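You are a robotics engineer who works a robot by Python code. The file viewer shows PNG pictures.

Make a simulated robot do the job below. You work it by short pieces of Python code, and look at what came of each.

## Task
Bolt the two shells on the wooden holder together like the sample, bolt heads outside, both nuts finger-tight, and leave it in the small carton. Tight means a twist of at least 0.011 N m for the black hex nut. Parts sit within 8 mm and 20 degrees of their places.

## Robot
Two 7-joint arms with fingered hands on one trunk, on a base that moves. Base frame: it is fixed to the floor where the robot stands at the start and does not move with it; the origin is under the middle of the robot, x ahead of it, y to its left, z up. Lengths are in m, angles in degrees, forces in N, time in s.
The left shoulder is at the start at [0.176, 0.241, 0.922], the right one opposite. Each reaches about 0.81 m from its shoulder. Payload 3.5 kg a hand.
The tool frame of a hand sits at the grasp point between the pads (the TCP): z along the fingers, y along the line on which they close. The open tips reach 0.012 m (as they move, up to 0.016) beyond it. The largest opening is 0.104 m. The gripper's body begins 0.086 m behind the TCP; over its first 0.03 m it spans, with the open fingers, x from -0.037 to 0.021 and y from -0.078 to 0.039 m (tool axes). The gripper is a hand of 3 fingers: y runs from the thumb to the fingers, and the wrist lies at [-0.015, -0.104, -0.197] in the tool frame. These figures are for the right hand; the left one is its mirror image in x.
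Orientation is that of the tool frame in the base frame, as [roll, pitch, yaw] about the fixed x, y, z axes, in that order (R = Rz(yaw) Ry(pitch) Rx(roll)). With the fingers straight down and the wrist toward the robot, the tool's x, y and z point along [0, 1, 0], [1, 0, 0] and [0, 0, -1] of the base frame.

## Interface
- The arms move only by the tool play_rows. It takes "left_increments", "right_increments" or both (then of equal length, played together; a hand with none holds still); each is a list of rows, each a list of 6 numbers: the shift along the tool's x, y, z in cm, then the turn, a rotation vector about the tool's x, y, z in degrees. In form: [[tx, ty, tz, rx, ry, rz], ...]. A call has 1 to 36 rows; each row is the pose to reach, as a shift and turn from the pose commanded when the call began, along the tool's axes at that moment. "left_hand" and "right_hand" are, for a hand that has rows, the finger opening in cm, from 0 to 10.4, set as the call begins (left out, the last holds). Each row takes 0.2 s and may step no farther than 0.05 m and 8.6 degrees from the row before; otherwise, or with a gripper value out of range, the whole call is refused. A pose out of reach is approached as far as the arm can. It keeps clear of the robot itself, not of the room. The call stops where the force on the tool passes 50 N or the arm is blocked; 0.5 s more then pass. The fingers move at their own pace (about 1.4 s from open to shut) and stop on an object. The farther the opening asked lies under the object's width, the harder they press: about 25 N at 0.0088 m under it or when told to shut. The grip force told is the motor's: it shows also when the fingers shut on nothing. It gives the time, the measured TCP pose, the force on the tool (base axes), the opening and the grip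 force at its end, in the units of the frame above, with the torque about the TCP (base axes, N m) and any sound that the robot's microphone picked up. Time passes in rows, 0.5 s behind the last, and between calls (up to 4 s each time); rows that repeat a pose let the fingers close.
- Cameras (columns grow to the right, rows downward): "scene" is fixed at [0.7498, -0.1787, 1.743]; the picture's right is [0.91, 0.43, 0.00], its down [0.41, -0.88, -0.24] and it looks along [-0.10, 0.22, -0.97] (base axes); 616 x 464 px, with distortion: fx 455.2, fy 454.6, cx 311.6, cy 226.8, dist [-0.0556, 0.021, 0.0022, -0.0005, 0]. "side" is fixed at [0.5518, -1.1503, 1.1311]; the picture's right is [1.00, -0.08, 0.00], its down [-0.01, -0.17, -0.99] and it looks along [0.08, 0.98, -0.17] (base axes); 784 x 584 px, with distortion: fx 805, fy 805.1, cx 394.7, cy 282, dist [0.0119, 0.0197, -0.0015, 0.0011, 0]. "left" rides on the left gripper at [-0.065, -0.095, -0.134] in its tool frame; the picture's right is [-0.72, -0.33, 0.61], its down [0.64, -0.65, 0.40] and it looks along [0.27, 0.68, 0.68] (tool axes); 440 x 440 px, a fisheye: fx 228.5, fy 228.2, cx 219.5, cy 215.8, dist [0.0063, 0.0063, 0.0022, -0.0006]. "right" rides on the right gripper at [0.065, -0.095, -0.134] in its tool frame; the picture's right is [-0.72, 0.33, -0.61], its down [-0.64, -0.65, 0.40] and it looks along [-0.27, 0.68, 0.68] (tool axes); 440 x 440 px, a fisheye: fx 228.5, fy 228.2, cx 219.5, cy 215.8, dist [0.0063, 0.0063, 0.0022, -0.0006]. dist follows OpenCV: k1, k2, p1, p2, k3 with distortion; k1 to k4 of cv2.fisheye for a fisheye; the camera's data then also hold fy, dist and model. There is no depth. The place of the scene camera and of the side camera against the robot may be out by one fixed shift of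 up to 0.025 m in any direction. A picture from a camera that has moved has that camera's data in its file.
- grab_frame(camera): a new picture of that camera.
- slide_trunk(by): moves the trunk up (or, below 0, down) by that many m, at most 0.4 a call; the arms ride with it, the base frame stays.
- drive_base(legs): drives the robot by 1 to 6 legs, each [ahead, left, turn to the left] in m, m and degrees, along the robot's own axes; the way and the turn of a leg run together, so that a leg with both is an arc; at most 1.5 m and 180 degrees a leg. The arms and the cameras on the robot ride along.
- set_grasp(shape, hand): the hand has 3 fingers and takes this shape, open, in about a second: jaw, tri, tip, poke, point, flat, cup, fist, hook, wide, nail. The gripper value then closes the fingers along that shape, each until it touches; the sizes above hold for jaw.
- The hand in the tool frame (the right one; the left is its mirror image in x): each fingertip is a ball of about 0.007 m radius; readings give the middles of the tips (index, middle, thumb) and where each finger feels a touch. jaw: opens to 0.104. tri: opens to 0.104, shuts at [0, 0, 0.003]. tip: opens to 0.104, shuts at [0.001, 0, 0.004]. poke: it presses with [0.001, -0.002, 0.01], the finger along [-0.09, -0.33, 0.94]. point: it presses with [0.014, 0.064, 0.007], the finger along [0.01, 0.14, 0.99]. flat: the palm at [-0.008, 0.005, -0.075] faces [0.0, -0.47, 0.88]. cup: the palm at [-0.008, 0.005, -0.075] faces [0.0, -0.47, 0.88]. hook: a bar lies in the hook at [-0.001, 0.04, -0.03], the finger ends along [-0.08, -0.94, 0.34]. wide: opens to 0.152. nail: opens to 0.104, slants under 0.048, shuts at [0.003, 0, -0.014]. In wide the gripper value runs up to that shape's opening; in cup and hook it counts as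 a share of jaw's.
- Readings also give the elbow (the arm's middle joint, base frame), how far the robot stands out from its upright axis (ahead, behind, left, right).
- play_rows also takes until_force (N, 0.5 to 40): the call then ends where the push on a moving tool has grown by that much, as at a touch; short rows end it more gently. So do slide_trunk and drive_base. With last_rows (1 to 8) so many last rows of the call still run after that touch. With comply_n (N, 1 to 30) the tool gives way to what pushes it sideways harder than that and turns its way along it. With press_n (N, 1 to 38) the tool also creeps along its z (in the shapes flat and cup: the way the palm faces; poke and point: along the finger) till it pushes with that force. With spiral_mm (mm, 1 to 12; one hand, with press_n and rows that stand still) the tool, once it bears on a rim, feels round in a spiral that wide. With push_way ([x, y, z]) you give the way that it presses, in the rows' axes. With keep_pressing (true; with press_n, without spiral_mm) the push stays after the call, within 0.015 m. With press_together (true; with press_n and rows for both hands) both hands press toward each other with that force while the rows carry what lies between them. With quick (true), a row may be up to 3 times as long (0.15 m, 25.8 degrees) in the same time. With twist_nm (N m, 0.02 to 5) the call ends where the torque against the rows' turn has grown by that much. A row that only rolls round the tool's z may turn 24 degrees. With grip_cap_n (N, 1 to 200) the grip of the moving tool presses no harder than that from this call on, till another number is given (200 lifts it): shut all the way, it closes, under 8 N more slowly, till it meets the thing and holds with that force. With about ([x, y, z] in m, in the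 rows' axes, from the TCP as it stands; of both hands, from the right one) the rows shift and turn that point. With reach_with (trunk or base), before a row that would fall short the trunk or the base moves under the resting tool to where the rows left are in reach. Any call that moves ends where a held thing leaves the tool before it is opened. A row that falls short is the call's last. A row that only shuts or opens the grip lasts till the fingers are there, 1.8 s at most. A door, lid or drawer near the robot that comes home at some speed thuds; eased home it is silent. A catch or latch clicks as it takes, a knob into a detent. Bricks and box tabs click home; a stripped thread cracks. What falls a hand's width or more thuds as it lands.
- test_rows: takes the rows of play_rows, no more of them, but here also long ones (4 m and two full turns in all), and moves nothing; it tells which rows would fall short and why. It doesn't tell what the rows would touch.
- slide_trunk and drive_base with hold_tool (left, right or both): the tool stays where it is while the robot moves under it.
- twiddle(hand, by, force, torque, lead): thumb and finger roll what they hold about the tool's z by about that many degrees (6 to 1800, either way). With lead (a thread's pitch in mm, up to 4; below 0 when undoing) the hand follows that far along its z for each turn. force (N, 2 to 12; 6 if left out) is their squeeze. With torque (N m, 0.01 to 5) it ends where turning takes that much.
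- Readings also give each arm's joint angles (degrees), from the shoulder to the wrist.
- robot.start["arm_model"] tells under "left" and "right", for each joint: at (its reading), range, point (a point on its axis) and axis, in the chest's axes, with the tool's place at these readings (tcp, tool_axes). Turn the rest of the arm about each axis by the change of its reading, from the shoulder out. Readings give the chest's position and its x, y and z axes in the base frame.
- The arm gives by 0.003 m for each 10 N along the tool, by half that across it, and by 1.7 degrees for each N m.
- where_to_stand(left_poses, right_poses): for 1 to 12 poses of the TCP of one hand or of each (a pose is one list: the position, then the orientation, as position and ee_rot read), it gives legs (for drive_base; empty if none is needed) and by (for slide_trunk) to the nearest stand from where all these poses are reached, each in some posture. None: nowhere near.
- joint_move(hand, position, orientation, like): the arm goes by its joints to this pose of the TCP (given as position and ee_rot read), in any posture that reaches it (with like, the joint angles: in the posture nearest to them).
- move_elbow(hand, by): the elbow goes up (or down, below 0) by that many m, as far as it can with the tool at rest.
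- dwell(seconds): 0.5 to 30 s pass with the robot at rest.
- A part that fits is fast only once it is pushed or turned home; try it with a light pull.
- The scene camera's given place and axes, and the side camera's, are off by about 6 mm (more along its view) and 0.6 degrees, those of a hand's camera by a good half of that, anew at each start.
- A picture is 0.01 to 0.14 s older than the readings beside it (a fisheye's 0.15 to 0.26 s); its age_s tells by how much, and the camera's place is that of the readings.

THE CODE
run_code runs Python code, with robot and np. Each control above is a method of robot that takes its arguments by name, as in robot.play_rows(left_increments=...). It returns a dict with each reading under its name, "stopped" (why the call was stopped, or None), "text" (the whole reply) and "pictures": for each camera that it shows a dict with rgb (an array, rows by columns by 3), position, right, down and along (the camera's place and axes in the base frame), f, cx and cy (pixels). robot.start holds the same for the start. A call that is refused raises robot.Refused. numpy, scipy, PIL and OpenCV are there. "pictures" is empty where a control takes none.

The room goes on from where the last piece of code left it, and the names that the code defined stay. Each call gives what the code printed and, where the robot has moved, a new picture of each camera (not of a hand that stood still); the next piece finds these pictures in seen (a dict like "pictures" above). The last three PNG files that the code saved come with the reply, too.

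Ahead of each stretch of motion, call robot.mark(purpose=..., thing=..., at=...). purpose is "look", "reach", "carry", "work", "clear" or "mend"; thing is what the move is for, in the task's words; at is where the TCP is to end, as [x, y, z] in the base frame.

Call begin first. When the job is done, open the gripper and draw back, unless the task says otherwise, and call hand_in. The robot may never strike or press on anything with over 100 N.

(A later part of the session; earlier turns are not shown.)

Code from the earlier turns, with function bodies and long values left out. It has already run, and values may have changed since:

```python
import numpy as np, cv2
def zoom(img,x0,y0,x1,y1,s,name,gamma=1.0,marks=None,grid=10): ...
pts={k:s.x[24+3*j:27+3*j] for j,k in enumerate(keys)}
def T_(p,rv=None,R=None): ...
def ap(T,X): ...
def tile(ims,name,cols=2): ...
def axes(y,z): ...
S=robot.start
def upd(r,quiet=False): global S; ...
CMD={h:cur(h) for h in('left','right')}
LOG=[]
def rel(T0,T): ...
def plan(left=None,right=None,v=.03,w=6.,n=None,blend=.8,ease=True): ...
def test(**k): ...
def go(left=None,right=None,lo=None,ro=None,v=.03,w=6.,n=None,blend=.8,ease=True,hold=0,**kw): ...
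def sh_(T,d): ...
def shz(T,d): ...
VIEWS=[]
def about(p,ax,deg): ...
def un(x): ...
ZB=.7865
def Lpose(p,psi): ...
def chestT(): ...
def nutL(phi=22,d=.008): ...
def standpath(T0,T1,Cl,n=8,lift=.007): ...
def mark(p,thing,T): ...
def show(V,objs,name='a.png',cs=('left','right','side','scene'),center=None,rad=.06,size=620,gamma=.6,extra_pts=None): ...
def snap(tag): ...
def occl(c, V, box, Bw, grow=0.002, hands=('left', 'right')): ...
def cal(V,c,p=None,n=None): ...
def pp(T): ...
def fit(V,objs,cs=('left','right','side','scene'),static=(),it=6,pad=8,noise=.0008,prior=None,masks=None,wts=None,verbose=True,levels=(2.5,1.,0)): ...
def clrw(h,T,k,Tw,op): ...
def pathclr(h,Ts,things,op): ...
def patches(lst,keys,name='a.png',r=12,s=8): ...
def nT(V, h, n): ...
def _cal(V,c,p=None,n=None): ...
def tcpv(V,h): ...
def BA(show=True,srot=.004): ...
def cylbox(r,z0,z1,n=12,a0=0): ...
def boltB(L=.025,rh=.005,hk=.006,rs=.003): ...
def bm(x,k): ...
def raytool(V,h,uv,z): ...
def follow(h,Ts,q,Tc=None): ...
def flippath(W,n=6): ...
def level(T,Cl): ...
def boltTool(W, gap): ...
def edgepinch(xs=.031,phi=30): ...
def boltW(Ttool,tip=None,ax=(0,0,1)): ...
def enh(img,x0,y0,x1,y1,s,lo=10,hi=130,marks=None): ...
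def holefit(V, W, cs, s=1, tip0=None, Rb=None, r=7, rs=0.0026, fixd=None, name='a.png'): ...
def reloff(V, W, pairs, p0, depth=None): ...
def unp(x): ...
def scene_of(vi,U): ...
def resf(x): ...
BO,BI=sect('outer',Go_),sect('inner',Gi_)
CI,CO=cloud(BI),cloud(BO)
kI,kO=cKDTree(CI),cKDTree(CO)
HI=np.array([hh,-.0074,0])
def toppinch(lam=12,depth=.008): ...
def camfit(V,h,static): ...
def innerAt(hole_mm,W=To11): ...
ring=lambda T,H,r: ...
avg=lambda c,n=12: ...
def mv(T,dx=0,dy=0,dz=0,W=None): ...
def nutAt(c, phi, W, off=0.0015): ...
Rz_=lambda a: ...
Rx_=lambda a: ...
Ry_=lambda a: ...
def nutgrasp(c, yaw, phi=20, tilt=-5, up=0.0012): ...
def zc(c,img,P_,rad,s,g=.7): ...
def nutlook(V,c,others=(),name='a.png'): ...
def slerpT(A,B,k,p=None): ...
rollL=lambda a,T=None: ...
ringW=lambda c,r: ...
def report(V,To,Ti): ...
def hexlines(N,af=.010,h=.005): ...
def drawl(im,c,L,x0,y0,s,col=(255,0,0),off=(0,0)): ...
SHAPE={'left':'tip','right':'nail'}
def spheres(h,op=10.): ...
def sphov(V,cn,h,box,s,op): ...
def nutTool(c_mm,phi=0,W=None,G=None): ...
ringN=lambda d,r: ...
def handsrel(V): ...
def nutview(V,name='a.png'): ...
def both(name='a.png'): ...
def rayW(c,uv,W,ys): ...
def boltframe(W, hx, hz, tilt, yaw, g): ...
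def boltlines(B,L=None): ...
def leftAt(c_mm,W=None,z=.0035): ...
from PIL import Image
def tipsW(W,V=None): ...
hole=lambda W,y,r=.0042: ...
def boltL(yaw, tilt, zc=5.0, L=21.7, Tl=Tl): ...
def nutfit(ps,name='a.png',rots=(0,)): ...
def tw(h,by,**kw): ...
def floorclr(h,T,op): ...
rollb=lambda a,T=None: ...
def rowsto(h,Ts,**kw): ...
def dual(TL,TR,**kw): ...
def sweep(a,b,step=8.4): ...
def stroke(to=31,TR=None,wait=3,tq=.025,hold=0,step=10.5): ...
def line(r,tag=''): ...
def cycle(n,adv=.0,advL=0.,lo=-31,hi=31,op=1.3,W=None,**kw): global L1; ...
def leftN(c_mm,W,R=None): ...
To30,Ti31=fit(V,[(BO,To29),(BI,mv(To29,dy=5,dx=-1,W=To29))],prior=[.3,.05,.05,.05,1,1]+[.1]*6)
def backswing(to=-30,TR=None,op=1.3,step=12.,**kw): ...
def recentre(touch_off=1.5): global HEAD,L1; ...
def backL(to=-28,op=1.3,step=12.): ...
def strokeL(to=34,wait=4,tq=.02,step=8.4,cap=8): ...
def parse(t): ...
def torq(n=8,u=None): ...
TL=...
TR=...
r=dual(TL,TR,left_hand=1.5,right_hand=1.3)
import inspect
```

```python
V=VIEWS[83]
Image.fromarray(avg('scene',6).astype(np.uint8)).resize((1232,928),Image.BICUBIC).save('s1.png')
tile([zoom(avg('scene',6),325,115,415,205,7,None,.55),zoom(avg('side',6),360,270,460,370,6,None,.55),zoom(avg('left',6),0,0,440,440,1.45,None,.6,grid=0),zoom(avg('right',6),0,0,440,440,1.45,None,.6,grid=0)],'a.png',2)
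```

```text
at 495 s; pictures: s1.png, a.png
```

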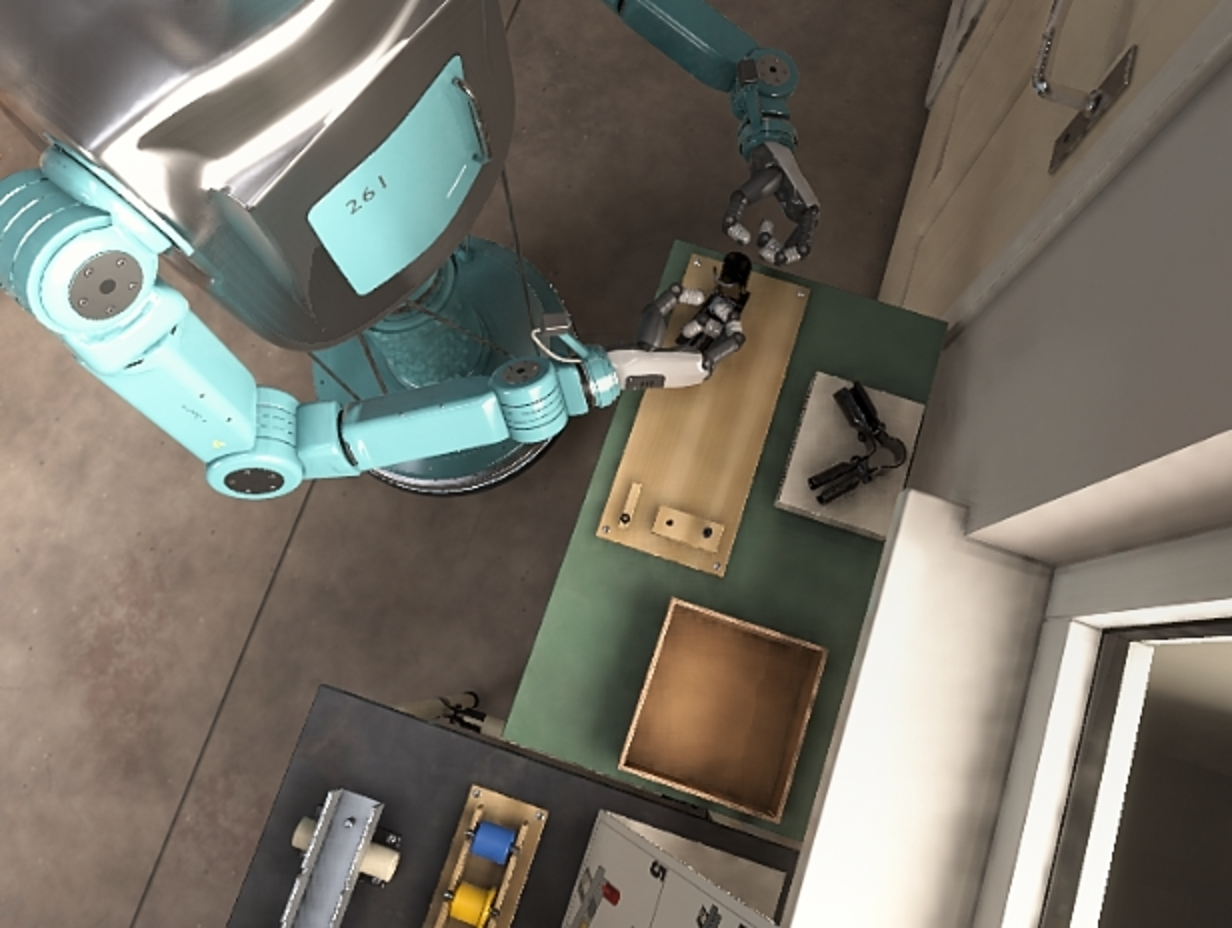

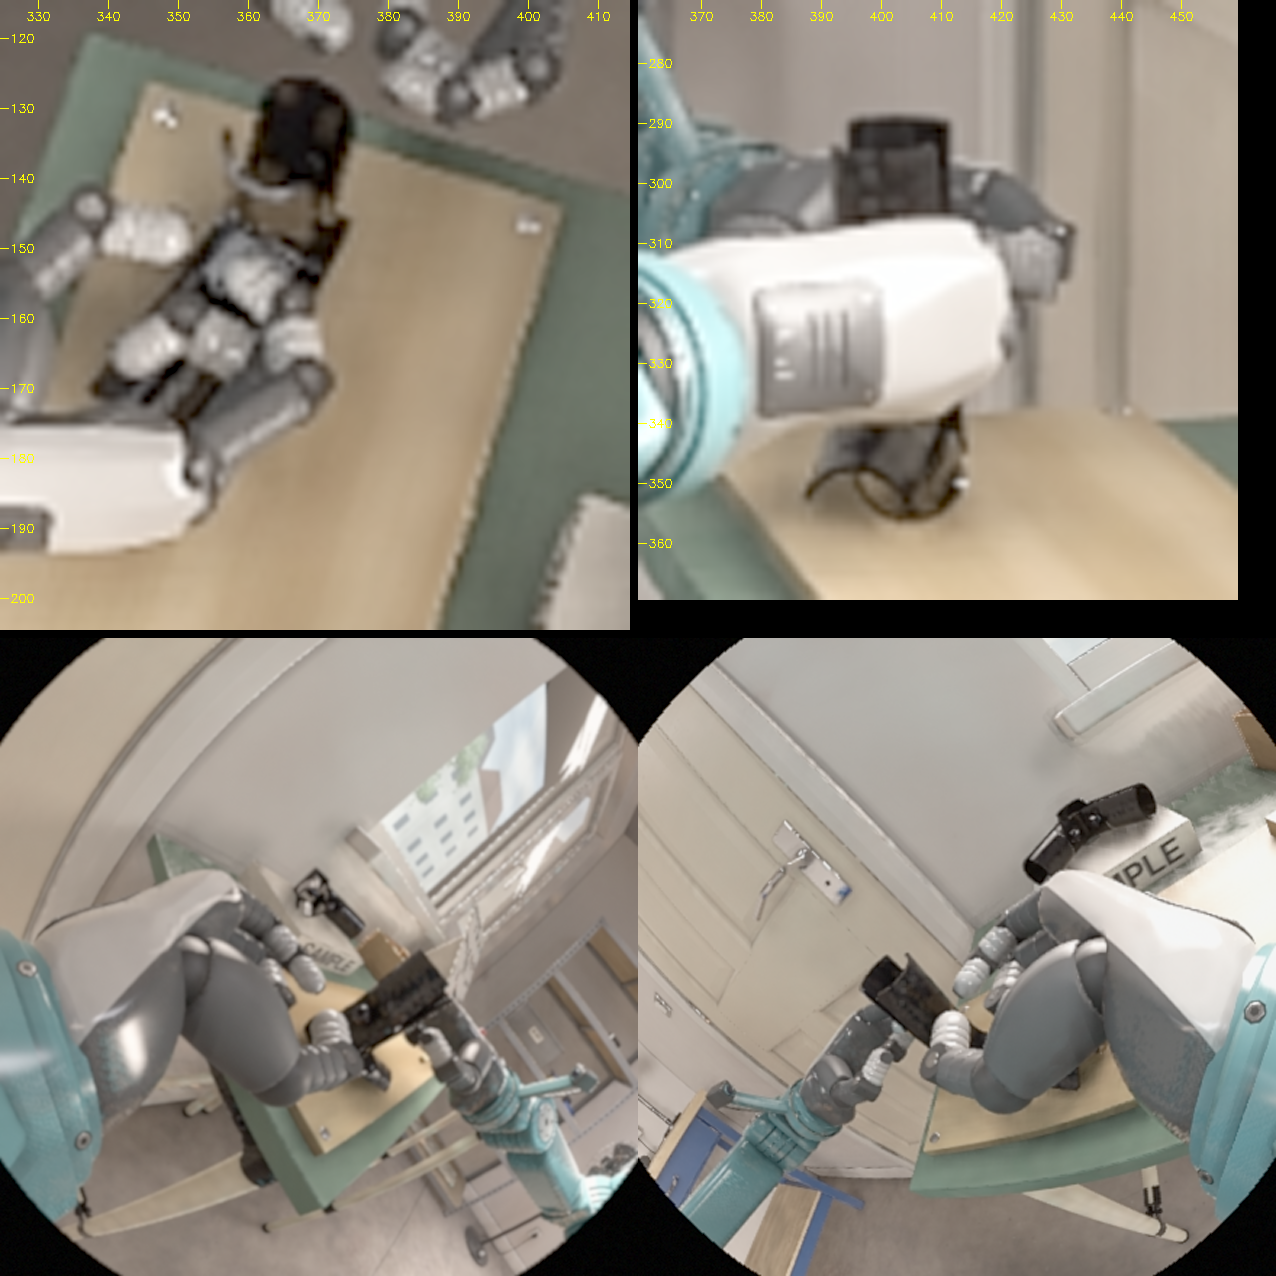

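```python
print(np.round(rel(To30,Ti31),1))
T0=To30.copy()
Ti0=To30@about([.0287,-.0074,0],[1,0,0],-20)@T_([-.003,-.003,0],[0,0,0])
print(ap(Ti0,[[.004,-.08,0]]),ap(To30,[[-.01,-.08,0]]))
To31,Ti32=fit(V,[(BO,T0),(BI,Ti0)],prior=[.1,.02,.02,.02,.3,.3,.01,.01,.01,.01,.01,.01])
print(np.round(rel(To31,Ti32),1),np.round(rel(To30,To31),2))
print('inner hole in outer',(ap(np.linalg.inv(To31)@Ti32,HI)*1000).round(1),'min z',ap(To31,CO)[:,2].min(),ap(Ti32,CI)[:,2].min())
show(V,[ap(To31,BO),ap(Ti32,BI)],'a.png',rad=.075)
```

```text
[-0.3  0.2  0.8 -2.   7.  -1.7]
[[0.62415933 0.15385912 0.80391169]] [[0.64947771 0.14814825 0.79303203]]
fit 223.5 moved [ 0.4 -1.  -6.   3.7  0.3  0.1 -5.6  8.6 -7.  13.1 -0.1 -8.1] cam offs [ 1.1  0.3 -0.  -0.3 -0.2 -1.9]
[-0.5  0.8 -0.1 -9.1 -2.4 -9.2] [ 0.04 -0.1  -0.5   4.21  0.37  0.1 ]
inner hole in outer [22.1 -3.6  1.3] min z 0.7874343639807612 0.788912565017408
at 495 s; pictures: a.png
```

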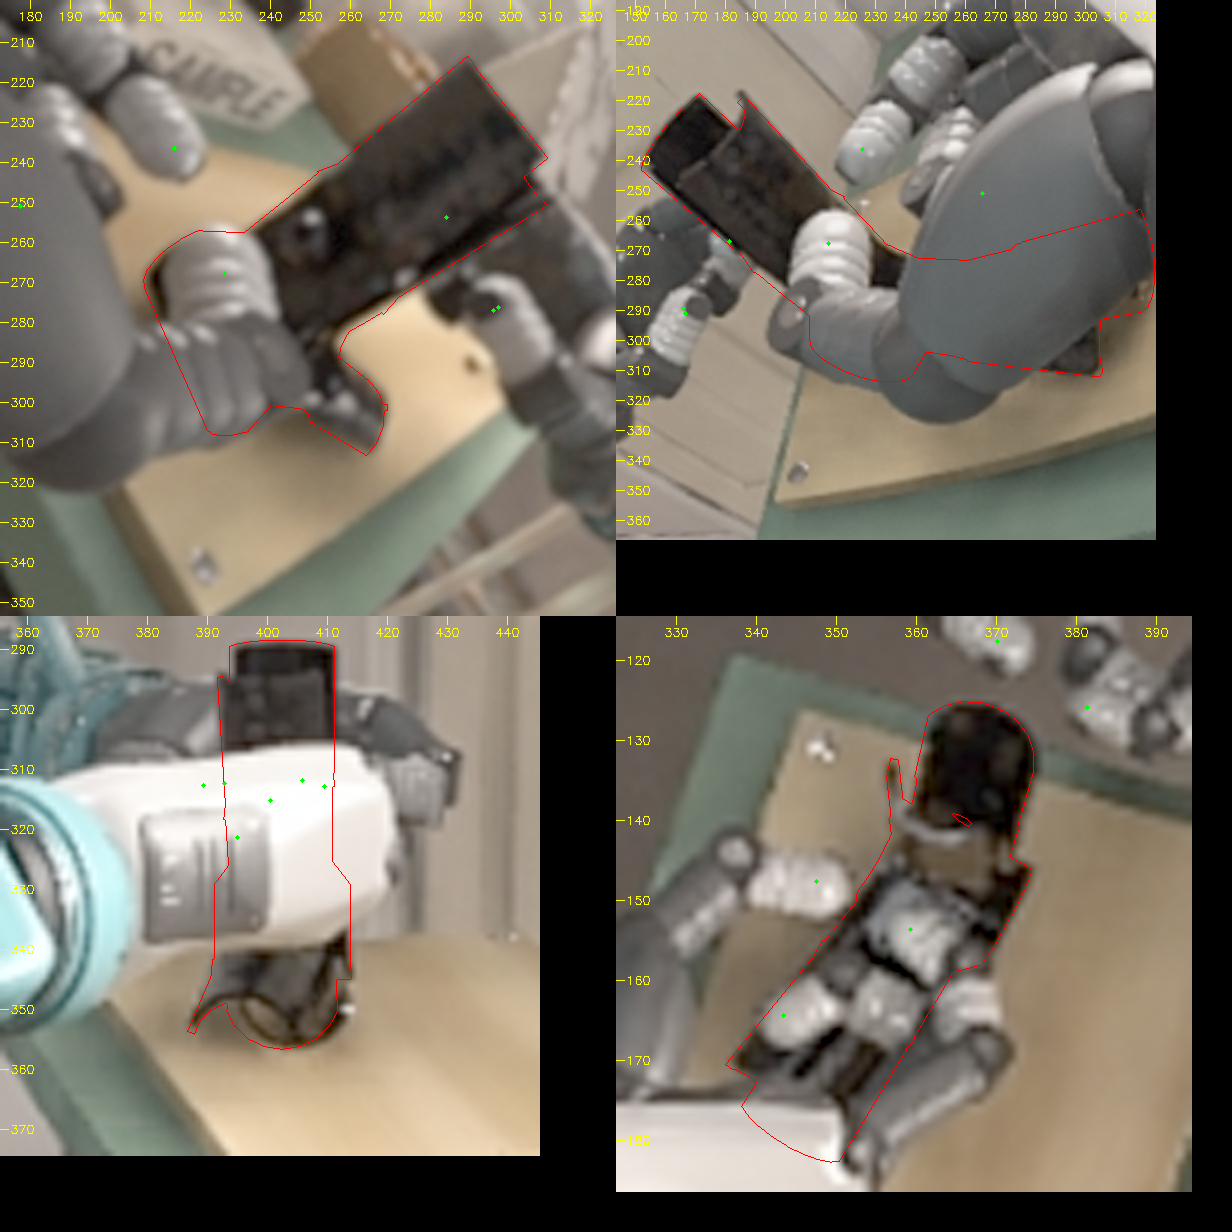

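```python
W=Lpose(To31[:3,3],np.degrees(np.arctan2(-To31[0,1],To31[1,1])));print(W.round(4),To31.round(4))
psi=np.degrees(np.arctan2(-W[0,1],W[1,1]));print(psi)
def pinchA(lean,xs=.068,ys=0.,zs=.001,h='left'):
    l=np.radians(lean);z=np.array([-np.cos(l),0,-np.sin(l)])
    return T_(np.array([xs,ys,zs])-.0035*z,R=axes([0,-1 if h=='left' else 1,0],z))
def lay(W,a):  # tip toward the robot about the lying tube's axis
    return W@about([0,0,0],[0,1,0],-a)
print(ap(lay(W,90),[.08,0,0]))
qL=S['left_joint angles'];qR=S['right_joint angles']
W2=Lpose([.712,.222,W[2,3]],-6)
for lean in(-15,-30,-40):
    G=pinchA(lean)
    Ts=[slerpT(CMD['left'],sh_(W@G,[0,0,.04]),u) for u in np.linspace(0,1,12)]+[W@G,W2@G]+[lay(W2,a)@G for a in np.linspace(0,90,10)]
    o=follow('left',Ts,qL)
    print(lean,'err',max(x[1] for x in o).round(4),'marg',[int(x[2]) for x in o]);print(o[12][0].round(),o[-1][0].round())
    print('wrist',ap(Ts[13],[.015,-.104,-.197]).round(3),ap(Ts[-1],[.015,-.104,-.197]).round(3),'cam',ap(Ts[13],[-.065,-.095,-.134]).round(3),ap(Ts[-1],[-.065,-.095,-.134]).round(3))
```

```text
[[ 0.      0.0919 -0.9958  0.6674]
 [ 0.      0.9958  0.0919  0.2251]
 [ 1.      0.      0.      0.8042]
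 [ 0.      0.      0.      1.    ]] [[-0.      0.0919 -0.9958  0.6674]
 [-0.0071  0.9957  0.0919  0.2251]
 [ 1.      0.0071  0.0006  0.8042]
 [ 0.      0.      0.      1.    ]]
-5.275382300688245
[0.58769905 0.23248019 0.80419526]
-15 err 0.0 marg [44, 45, 47, 43, 40, 38, 36, 34, 33, 32, 31, 29, 34, 32, 32, 40, 28, 18, 10, 4, 2, 3, 7, 15]
[ 59.  46. -51. 103.  98. -80. -33.] [ -9.  49. -40. 129. -60. -22.   4.]
wrist [0.788 0.319 1.062] [0.466 0.352 0.87 ] cam [0.694 0.319 1.022] [0.505 0.339 0.776]
-30 err 0.0 marg [44, 45, 45, 41, 37, 34, 31, 29, 27, 25, 24, 22, 26, 22, 23, 31, 40, 30, 20, 12, 6, 3, 4, 8]
[ 63.  41. -54.  88. 108. -88. -34.] [  8.  58. -51. 136. -25. -33.  -9.]
wrist [0.834 0.314 1.038] [0.49  0.35  0.916] cam [0.733 0.315 1.024] [0.504 0.339 0.816]
-40 err 0.0 marg [44, 45, 44, 39, 35, 31, 28, 26, 23, 21, 19, 18, 21, 16, 16, 25, 33, 39, 28, 19, 11, 6, 4, 6]
[ 65.  37. -57.  78. 114. -94. -35.] [ 18.  61. -55. 138.  -4. -38. -13.]
wrist [0.861 0.311 1.016] [0.512 0.348 0.944] cam [0.759 0.313 1.019] [0.508 0.339 0.842]
at 495 s; pictures: none, as the robot has not moved
```

```python
GA=pinchA(-15)
PL=sh_(W@GA,[0,0,0]);PLpre=shz(PL,[0,0,-.042])
W2=Lpose([.712,.222,W[2,3]],-5.3)
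Wside=lay(Lpose([.708,.222,ZB+.017],-5.3),90)
def pinchB(inc=30,ys=-.068,xs=-.001,zs=0.):
    # in the frame of the assembly lying on its side: z_s is down
    l=np.radians(inc);z=np.array([0,np.cos(l),np.sin(l)])
    return T_(np.array([xs,ys,zs])-.0035*z,R=axes([-1,0,0],z))
print(Wside.round(3))
PRpre=shz(Wside@pinchB(30),[0,0,-.06])
SHAPE['left']='tip';SHAPE['right']='tip'
midL=slerpT(CMD['left'],PLpre,.5);midL[:3,3]=[.671,.272,.90]
midR=slerpT(CMD['right'],PRpre,.5);midR[:3,3]=[.672,.13,.858]
Pn=plan(left=[midL,PLpre],right=[midR,PRpre],v=.03,w=7.)
for h,op in(('left',104),('left',54),('right',104),('right',54)):
    print(h,op);pathclr(h,Pn[h][::2],[('O',kO,To31),('I',kI,Ti32)],op)
o=test(left=[midL,PLpre],right=[midR,PRpre],v=.03,w=7.)
print([int(x[2]) for x in follow('right',Pn['right'],S['right_joint angles'])])
```

```text
[[-0.996  0.092 -0.     0.708]
 [ 0.092  0.996  0.     0.222]
 [ 0.     0.    -1.     0.804]
 [ 0.     0.     0.     1.   ]]
left 104
O [41.0, 38.9, 32.8, 25.1, 26.0, 30.7, 39.0, 45.4, 46.3, 45.3]
I [52.4, 48.5, 43.3, 37.0, 36.4, 34.4, 35.5, 39.6, 43.9, 46.0]
holder [11.3, 30.5, 56.0, 69.1, 83.9, 91.7, 97.9, 106.1, 114.9, 119.0]
left 54
O [25.4, 22.7, 18.2, 12.9, 14.9, 16.9, 20.4, 28.2, 26.8, 26.8]
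I [38.7, 35.7, 34.6, 32.6, 34.0, 29.7, 25.6, 26.5, 29.5, 31.0]
holder [11.3, 30.5, 60.5, 75.1, 90.5, 98.0, 103.2, 109.5, 116.1, 119.0]
right 104
O [32.3, 35.1, 39.3, 45.3, 54.3, 55.0, 50.9, 46.3, 44.3, 44.3]
I [27.8, 32.4, 40.0, 48.7, 55.6, 54.0, 51.8, 49.2, 48.4, 48.9]
holder [35.7, 41.0, 49.1, 54.9, 58.3, 59.0, 55.2, 48.8, 42.4, 39.6]
right 54
O [20.0, 29.8, 39.3, 45.3, 48.4, 47.2, 45.8, 44.8, 44.6, 44.6]
I [12.8, 20.6, 30.6, 41.2, 46.5, 46.9, 46.9, 46.8, 48.6, 50.2]
holder [35.7, 41.0, 49.1, 54.9, 58.3, 59.0, 55.3, 48.8, 42.4, 39.6]
19 every row is in reach
left fingertips at the last pose, as now bent (base frame): [[0.676, 0.208, 0.929], [0.698, 0.225, 0.959], [0.679, 0.239, 0.931]]
right fingertips at the last pose, as now bent (base frame): [[0.709, 0.086, 0.847], [0.688, 0.053, 0.853], [0.681, 0.087, 0.847]]
[34, 35, 36, 37, 38, 39, 40, 39, 38, 37, 37, 37, 37, 37, 37, 38, 38, 38, 38]
at 495 s; pictures: scene, side
```

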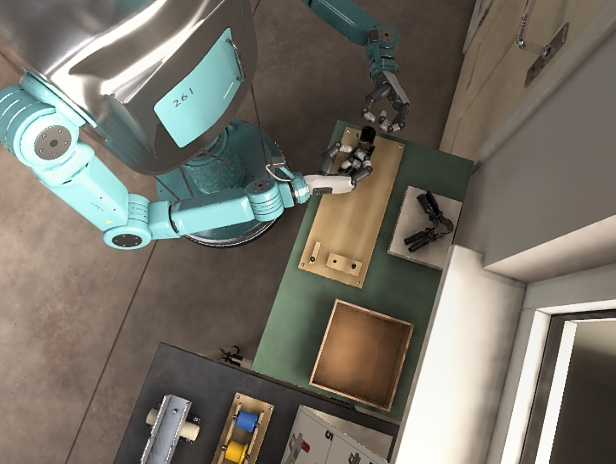

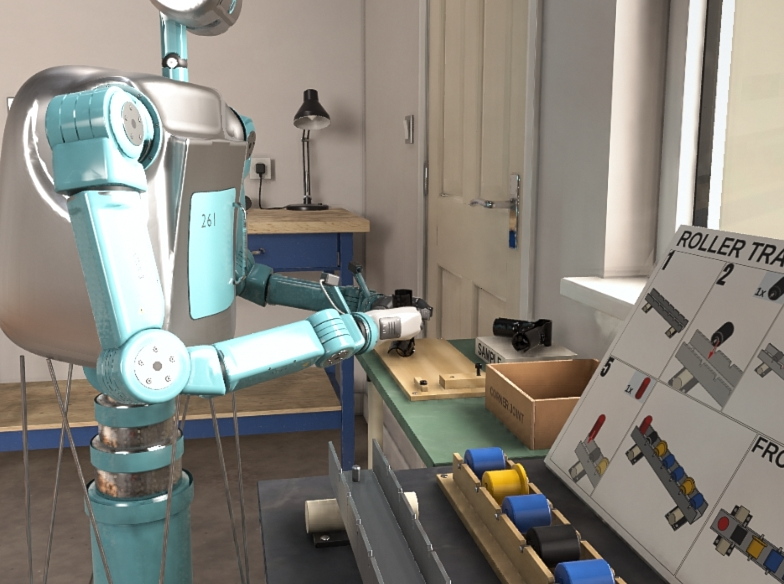

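```python
mark('reach','the bolted shells, to turn them over for the second bolt',PLpre)
for h in('left','right'):
    r=upd(robot.set_grasp(shape='tip',hand=h),True);print(r['t'],r['stopped'],r[h+'_fingertips'])
r=go(left=[midL,PLpre],right=[midR,PRpre],lo=5.4,ro=5.4,v=.03,w=7.,grip_cap_n=10)
V=snap('pre top pinch')
To32,Ti33=fit(V,[(BO,To31),(BI,Ti32)],prior=[.1,.02,.02,.02,.3,.3,.01,.01,.01,.01,.01,.01])
print(np.round(rel(To32,Ti33),1),np.round(rel(To31,To32),2))
print('inner hole in outer',(ap(np.linalg.inv(To32)@Ti33,HI)*1000).round(1),'min z',ap(To32,CO)[:,2].min(),ap(Ti33,CI)[:,2].min())
show(V,[ap(To32,BO),ap(Ti33,BI)],'a.png',rad=.075)
```

```text
495.6 None [[0.0, 0.0572, 0.0032], [0.0087, -0.0046, -0.0471], [-0.0012, -0.0579, 0.0026]]
496.6 None [[0.0005, 0.058, 0.003], [-0.0091, -0.0038, -0.0473], [0.0005, -0.0574, 0.0035]]
t 500.9
  + left joints allow a turn about the tool's z of : [140.0, -210.0]
  + right joints allow a turn about the tool's z of : [150.0, -20.0]
left pos [0.6769, 0.2235, 0.9163] rot [179.9, 14.7, -5.3] F [0.6, 0.4, 0.3] M [0.0, -0.01, -0.01] open 0.0525 grip 0.0 
   tips [[0.0, 0.0339, 0.0038], [0.0087, -0.0046, -0.0471], [0.0001, -0.035, 0.0027]] q [54.0, 36.6, -32.3, 102.7, 91.4, -96.7, -28.7] err(tool mm,deg) [-1.1  0.7  0.1 -0.1  0.3  0. ]
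right pos [0.6961, 0.098, 0.8375] rot [179.7, -60.3, 84.8] F [0.3, -0.5, 0.6] M [-0.04, 0.0, -0.01] open 0.0541 grip 0.1 
   tips [[0.0, 0.0341, 0.004], [-0.0088, -0.0032, -0.047], [-0.0004, -0.035, 0.004]] q [24.2, 18.2, -35.8, 105.7, 45.4, -41.8, 48.3] err(tool mm,deg) [ 1.2 -1.4 -2.5 -0.2  0.3 -0. ]
pre top pinch 84 left cam-cmd [-1.9 -1.4  0.3] read-cmd [-1.2 -0.6  0.2] rot [-0.1  0.3 -0. ]
pre top pinch 84 right cam-cmd [-1.9 -0.7  2.3] read-cmd [-1.5 -1.4  2.2] rot [-0.1  0.2 -0.1]
fit 258.9 moved [-0.4  0.5 -1.4  2.1 -0.1  0.1 -2.2 -1.2  0.5  1.1  0.8 -0.4] cam offs [-0.5  0.1 -0.2 -0.1  0.1 -0.5]
[ -0.7   0.7   0.1 -10.1  -1.6  -9.8] [-0.04  0.05 -0.09  2.35 -0.12  0.06]
inner hole in outer [20.2 -4.7  3.3] min z 0.7871532582161518 0.7862591786139126
at 501 s; pictures: scene, right, left, side, a.png
```

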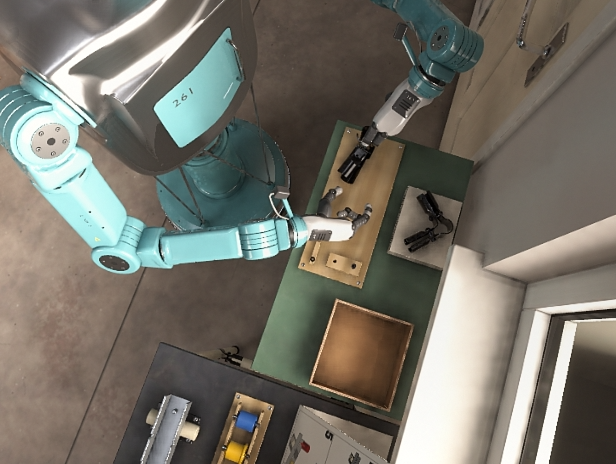

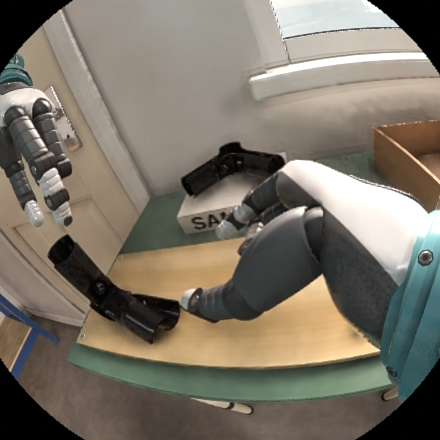

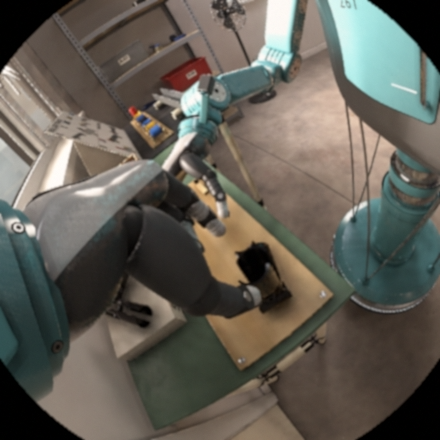

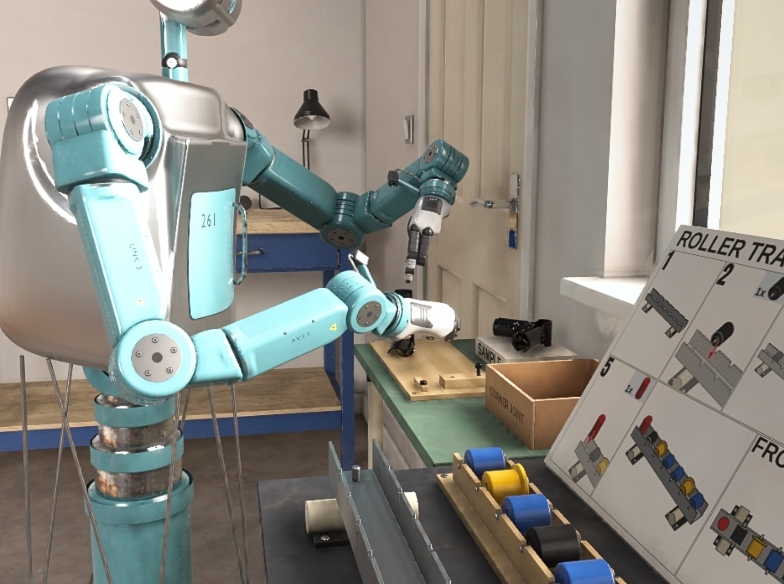

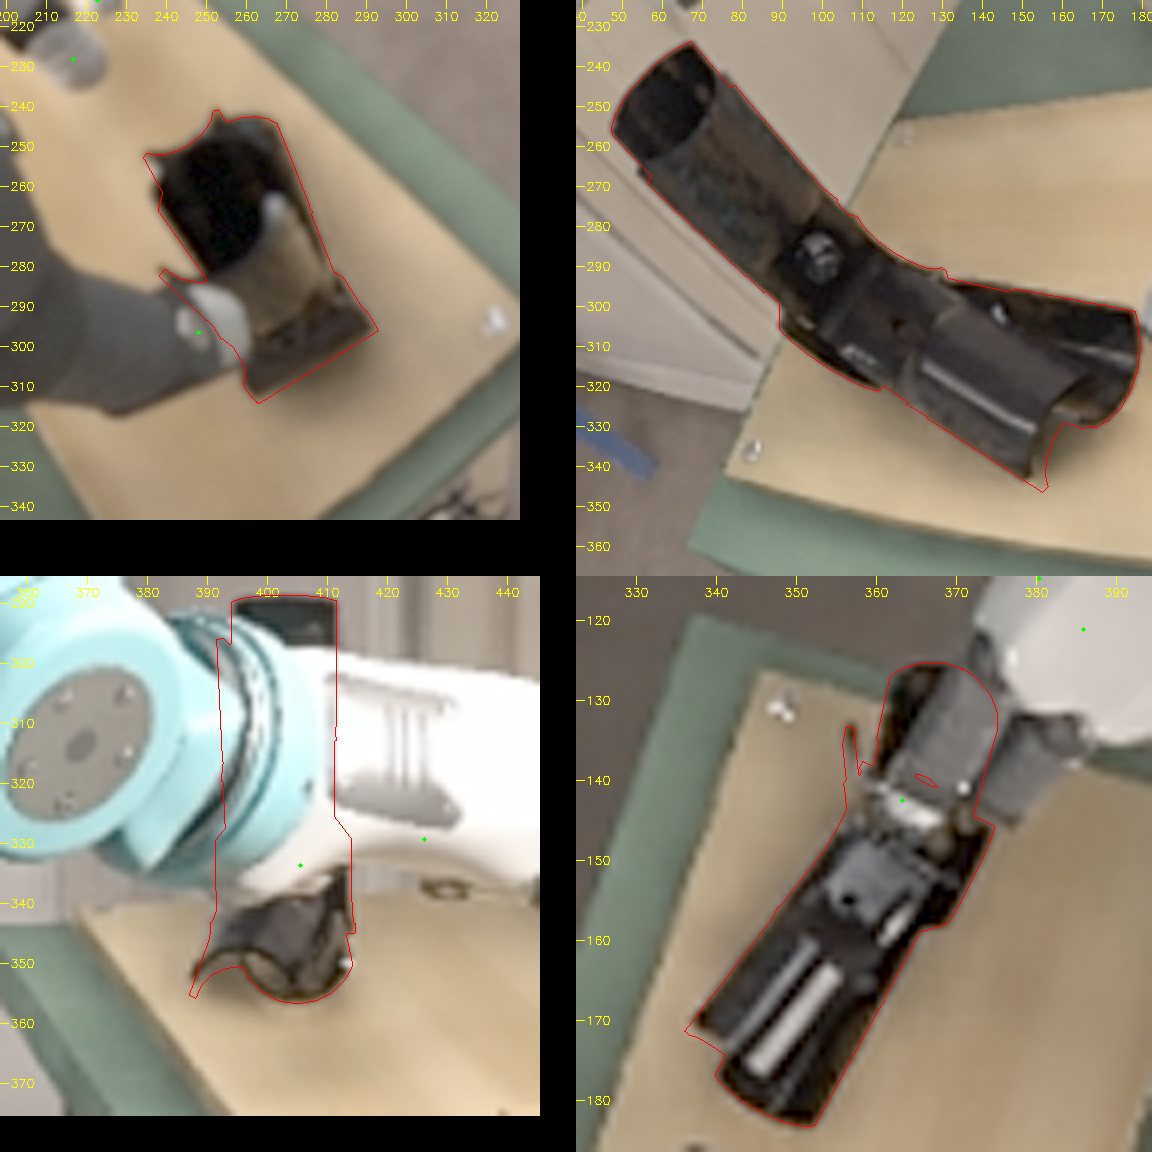

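```python
W=Lpose(To32[:3,3],np.degrees(np.arctan2(-To32[0,1],To32[1,1])))
Ri=np.linalg.inv(W)@Ti33
X=ap(Ri,CI);top=X[X[:,0]>.055];print('inner top x range',X[:,0].max())
for x0 in(.060,.064,.068):
    s=X[abs(X[:,0]-x0)<.001];k=s[:,1].argmin();print(x0,(s[k]*1000).round(1),'z',(s[:,2].min()*1000).round(1),(s[:,2].max()*1000).round(1),'ymax',(s[:,1].max()*1000).round(1))
GA=pinchA(-15,xs=.063,ys=0.,zs=.0015)
PL=W@GA
pathclr('left',plan(left=PL,v=.012)['left'],[('O',kO,To32),('I',kI,Ti33)],54)
```

```text
inner top x range 0.07328128296374552
0.06 [ 60.9 -20.4   1.8] z -10.2 19.5 ymax -5.8
0.064 [ 65.  -21.1   2. ] z -10.0 19.7 ymax -6.5
0.068 [ 69.  -21.8   5.5] z -9.8 19.9 ymax -7.3
O [22.7, 16.3, 12.1, 11.2, 11.2, 7.1]
I [28.3, 20.0, 12.5, 6.7, 5.6, 6.3]
holder [114.2, 105.1, 96.0, 86.9, 77.8, 73.0]
at 501 s; pictures: none, as the robot has not moved
```

```python
GA=about([0,-.001,.002],[1,0,0],-10)@pinchA(-15,xs=.063,ys=-.0015,zs=.002)
PL=W@GA
pathclr('left',plan(left=PL,v=.012)['left'],[('O',kO,To32),('I',kI,Ti33)],54)
mark('reach','the upright leg of the bolted shells',PL)
r=go(left=PL,v=.012,w=3,until_force=4)
if not r['stopped']:
    r=rowsto('left',[PL],left_hand=0,grip_cap_n=10);line(r);print(r['left_opening'],r['left_fingertips'])
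V=snap('top pinch A')
tipsW(W)
To33,Ti34=fit(V,[(BO,To32),(BI,To32@T_([-.004,.005,0],[0,0,0]))],prior=[.02]*6+[.01]*6)
print(np.round(rel(To33,Ti34),1),np.round(rel(To32,To33),2))
print('inner hole in outer',(ap(np.linalg.inv(To33)@Ti34,HI)*1000).round(1),'min z',ap(To33,CO)[:,2].min(),ap(Ti34,CI)[:,2].min())
show(V,[ap(To33,BO),ap(Ti34,BI)],'a.png',rad=.075)
```

```text
O [22.7, 16.1, 11.6, 10.5, 10.0, 9.6]
I [28.3, 20.1, 12.4, 7.0, 6.5, 7.4]
holder [114.2, 105.1, 96.0, 86.9, 77.8, 73.0]
t 503.2
  + left joints allow a turn about the tool's z of : [140.0, -220.0]
left pos [0.6671, 0.224, 0.8711] rot [179.9, 14.8, -12.7] F [-0.8, 0.3, 0.3] M [0.0, -0.02, 0.03] open 0.0525 grip 0.0 
   tips [[0.0, 0.0339, 0.0038], [0.0087, -0.0046, -0.0471], [0.0001, -0.035, 0.0027]] q [50.3, 35.5, -35.2, 99.9, 90.0, -96.2, -39.0] err(tool mm,deg) [-0.2 -0.1 -0.9 -0.2  0.2 -0.2]
t 508.4
  + left_mean force : [0.06, 1.11, 1.77]
  + left_touch : [[-0.0015, 0.0099, 0.0044], None, [0.0004, -0.0099, 0.0013]]
  + right_mean force : [-0.04, 0.07, 0.11]
  + left joints allow a turn about the tool's z of : [140.0, -220.0]
 508.4 FL [0.06, 1.11, 1.77] FR [-0.04, 0.07, 0.11] g 9.8 0.1 L [[-2, 10, 4], None, [0, -10, 1]] R None
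0.0209 [[-0.0016, 0.0146, 0.0032], [0.0093, -0.0022, -0.0587], [-0.001, -0.0152, 0.0026]]
top pinch A 85 left cam-cmd [ 0.5 -1.3  0.8] read-cmd [ 0.7 -0.7  1.2] rot [-0.2  0.3 -0.3]
top pinch A 85 right cam-cmd [-1.9 -0.8  2.3] read-cmd [-1.5 -1.4  2.2] rot [-0.1  0.3 -0.1]
left tips [[64.9, -16.3, 5.2], [65.3, 12.9, -0.5]] TCP [67.6 -2.3  0.4]
right tips [[31.8, -124.0, -68.5], [31.3, -121.1, 0.6]] TCP [  33.7 -125.9  -34.2]
fit 271.8 moved [-1.4 -7.6  1.  -0.5 -4.3  0.9  2.   7.7 -2.9 -5.8 -7.1 -8.6] cam offs [-0.7 -0.1  0.1 -0.6  0.1  0. ]
[  0.4   2.4  -0.9  -6.5  -3.  -10.6] [-0.15 -0.78 -0.01 -0.61 -4.98  1.03]
inner hole in outer [30.7 11.3 -6.2] min z 0.7843738429134356 0.7936478381181539
at 509 s; pictures: scene, left, side, a.png
```

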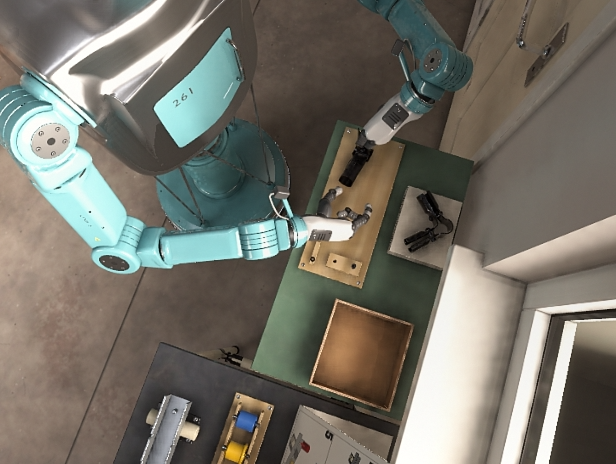

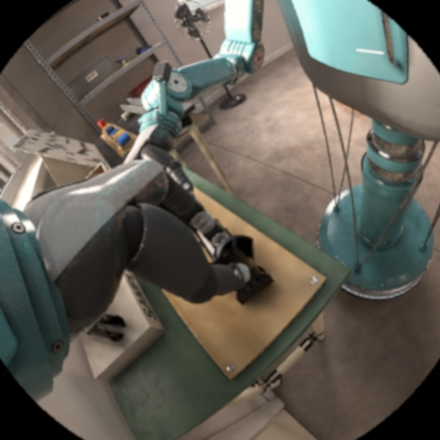

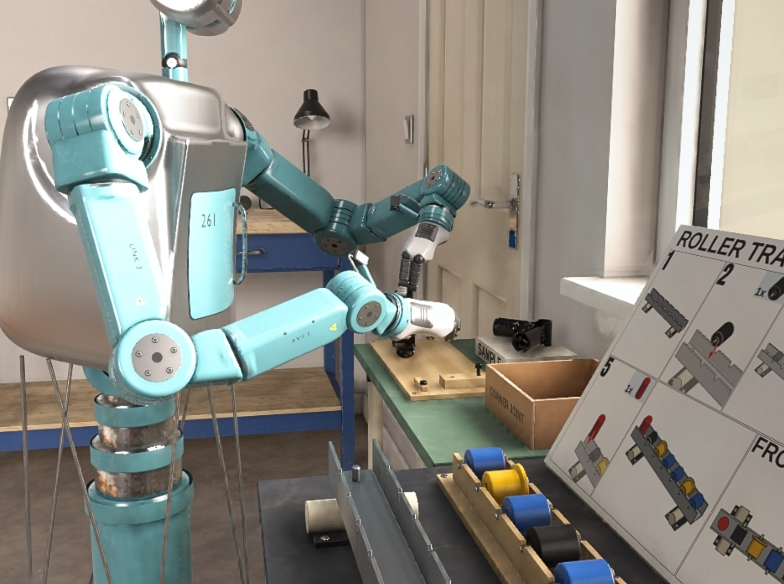

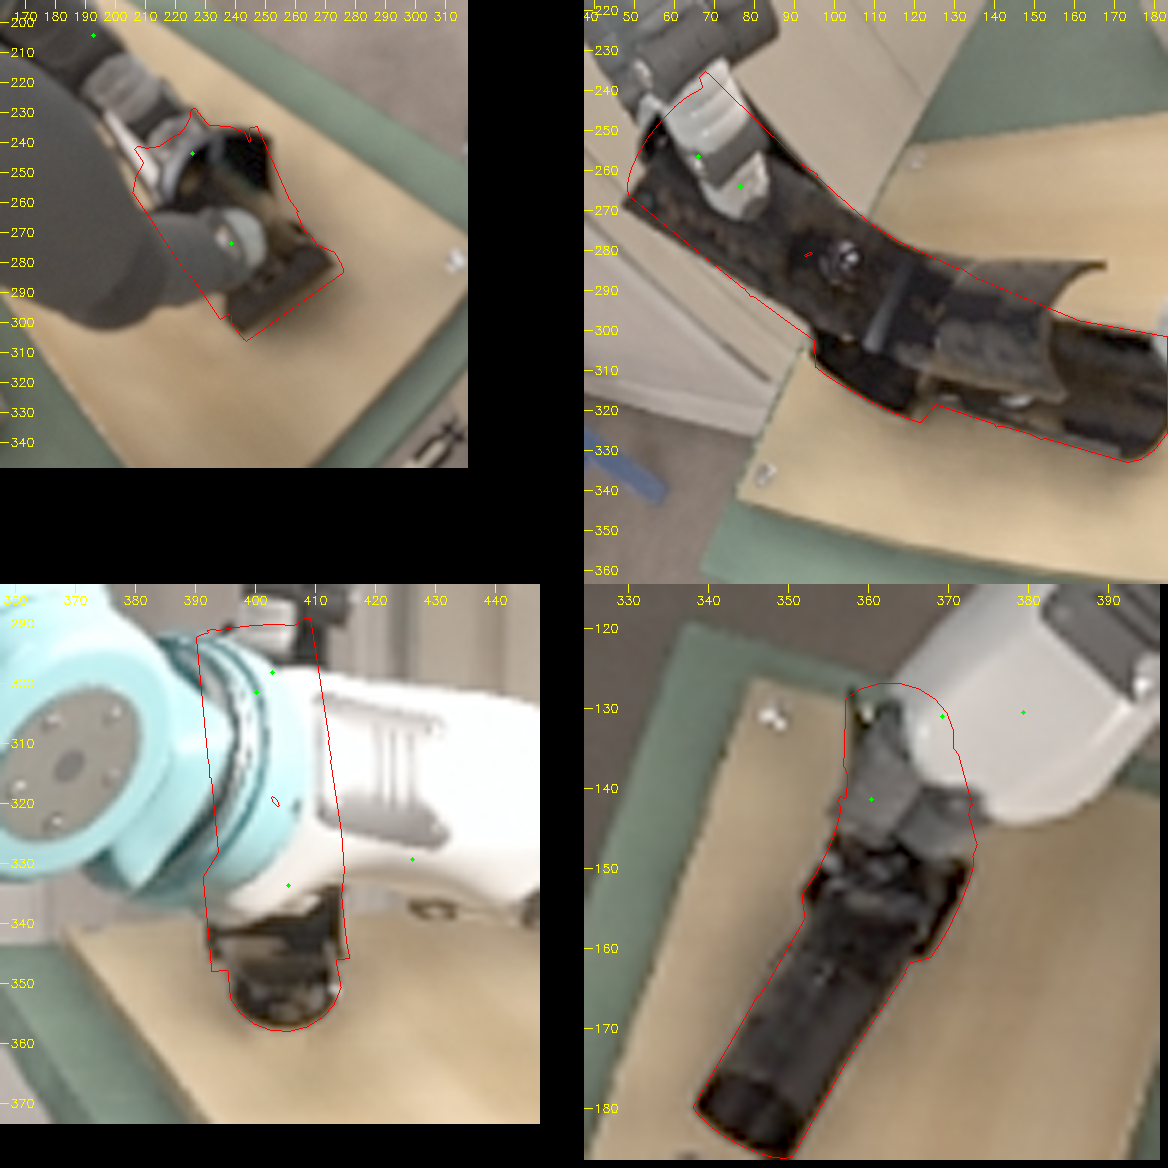

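```python
To33,Ti34=fit(V,[(BO,To32@T_([0,-.004,0],[0,0,0])),(BI,To32@about([.03,0,0],[0,0,1],10)@T_([-.002,-.002,0],[0,0,0]))],prior=[.1,.02,.02,.02,.1,.1]+[.02]*6)
print(np.round(rel(To33,Ti34),1),np.round(rel(To32,To33),2))
print('inner hole in outer',(ap(np.linalg.inv(To33)@Ti34,HI)*1000).round(1),'min z',ap(To33,CO)[:,2].min(),ap(Ti34,CI)[:,2].min())
show(V,[ap(To33,BO),ap(Ti34,BI)],'a.png',rad=.075)
tile([enh(avg('left',10),195,215,290,310,7,5,130),enh(avg('right',10),45,225,195,345,5,5,130)],'b.png')
```

```text
fit 230.0 moved [-0.3 -4.  -0.7 -0.5  0.1  0.3  0.7 -2.7  0.4 -1.1 -7.5  4.1] cam offs [-0.7 -0.   0.  -0.1 -0.1 -0.2]
[-0.1 -0.4 -0.3  0.  -9.  14.3] [-0.04 -0.8  -0.08 -0.6   0.17  0.3 ]
inner hole in outer [28.5 -4.3  1.6] min z 0.7871649999674507 0.8102734635409254
at 514 s; pictures: a.png, b.png
```

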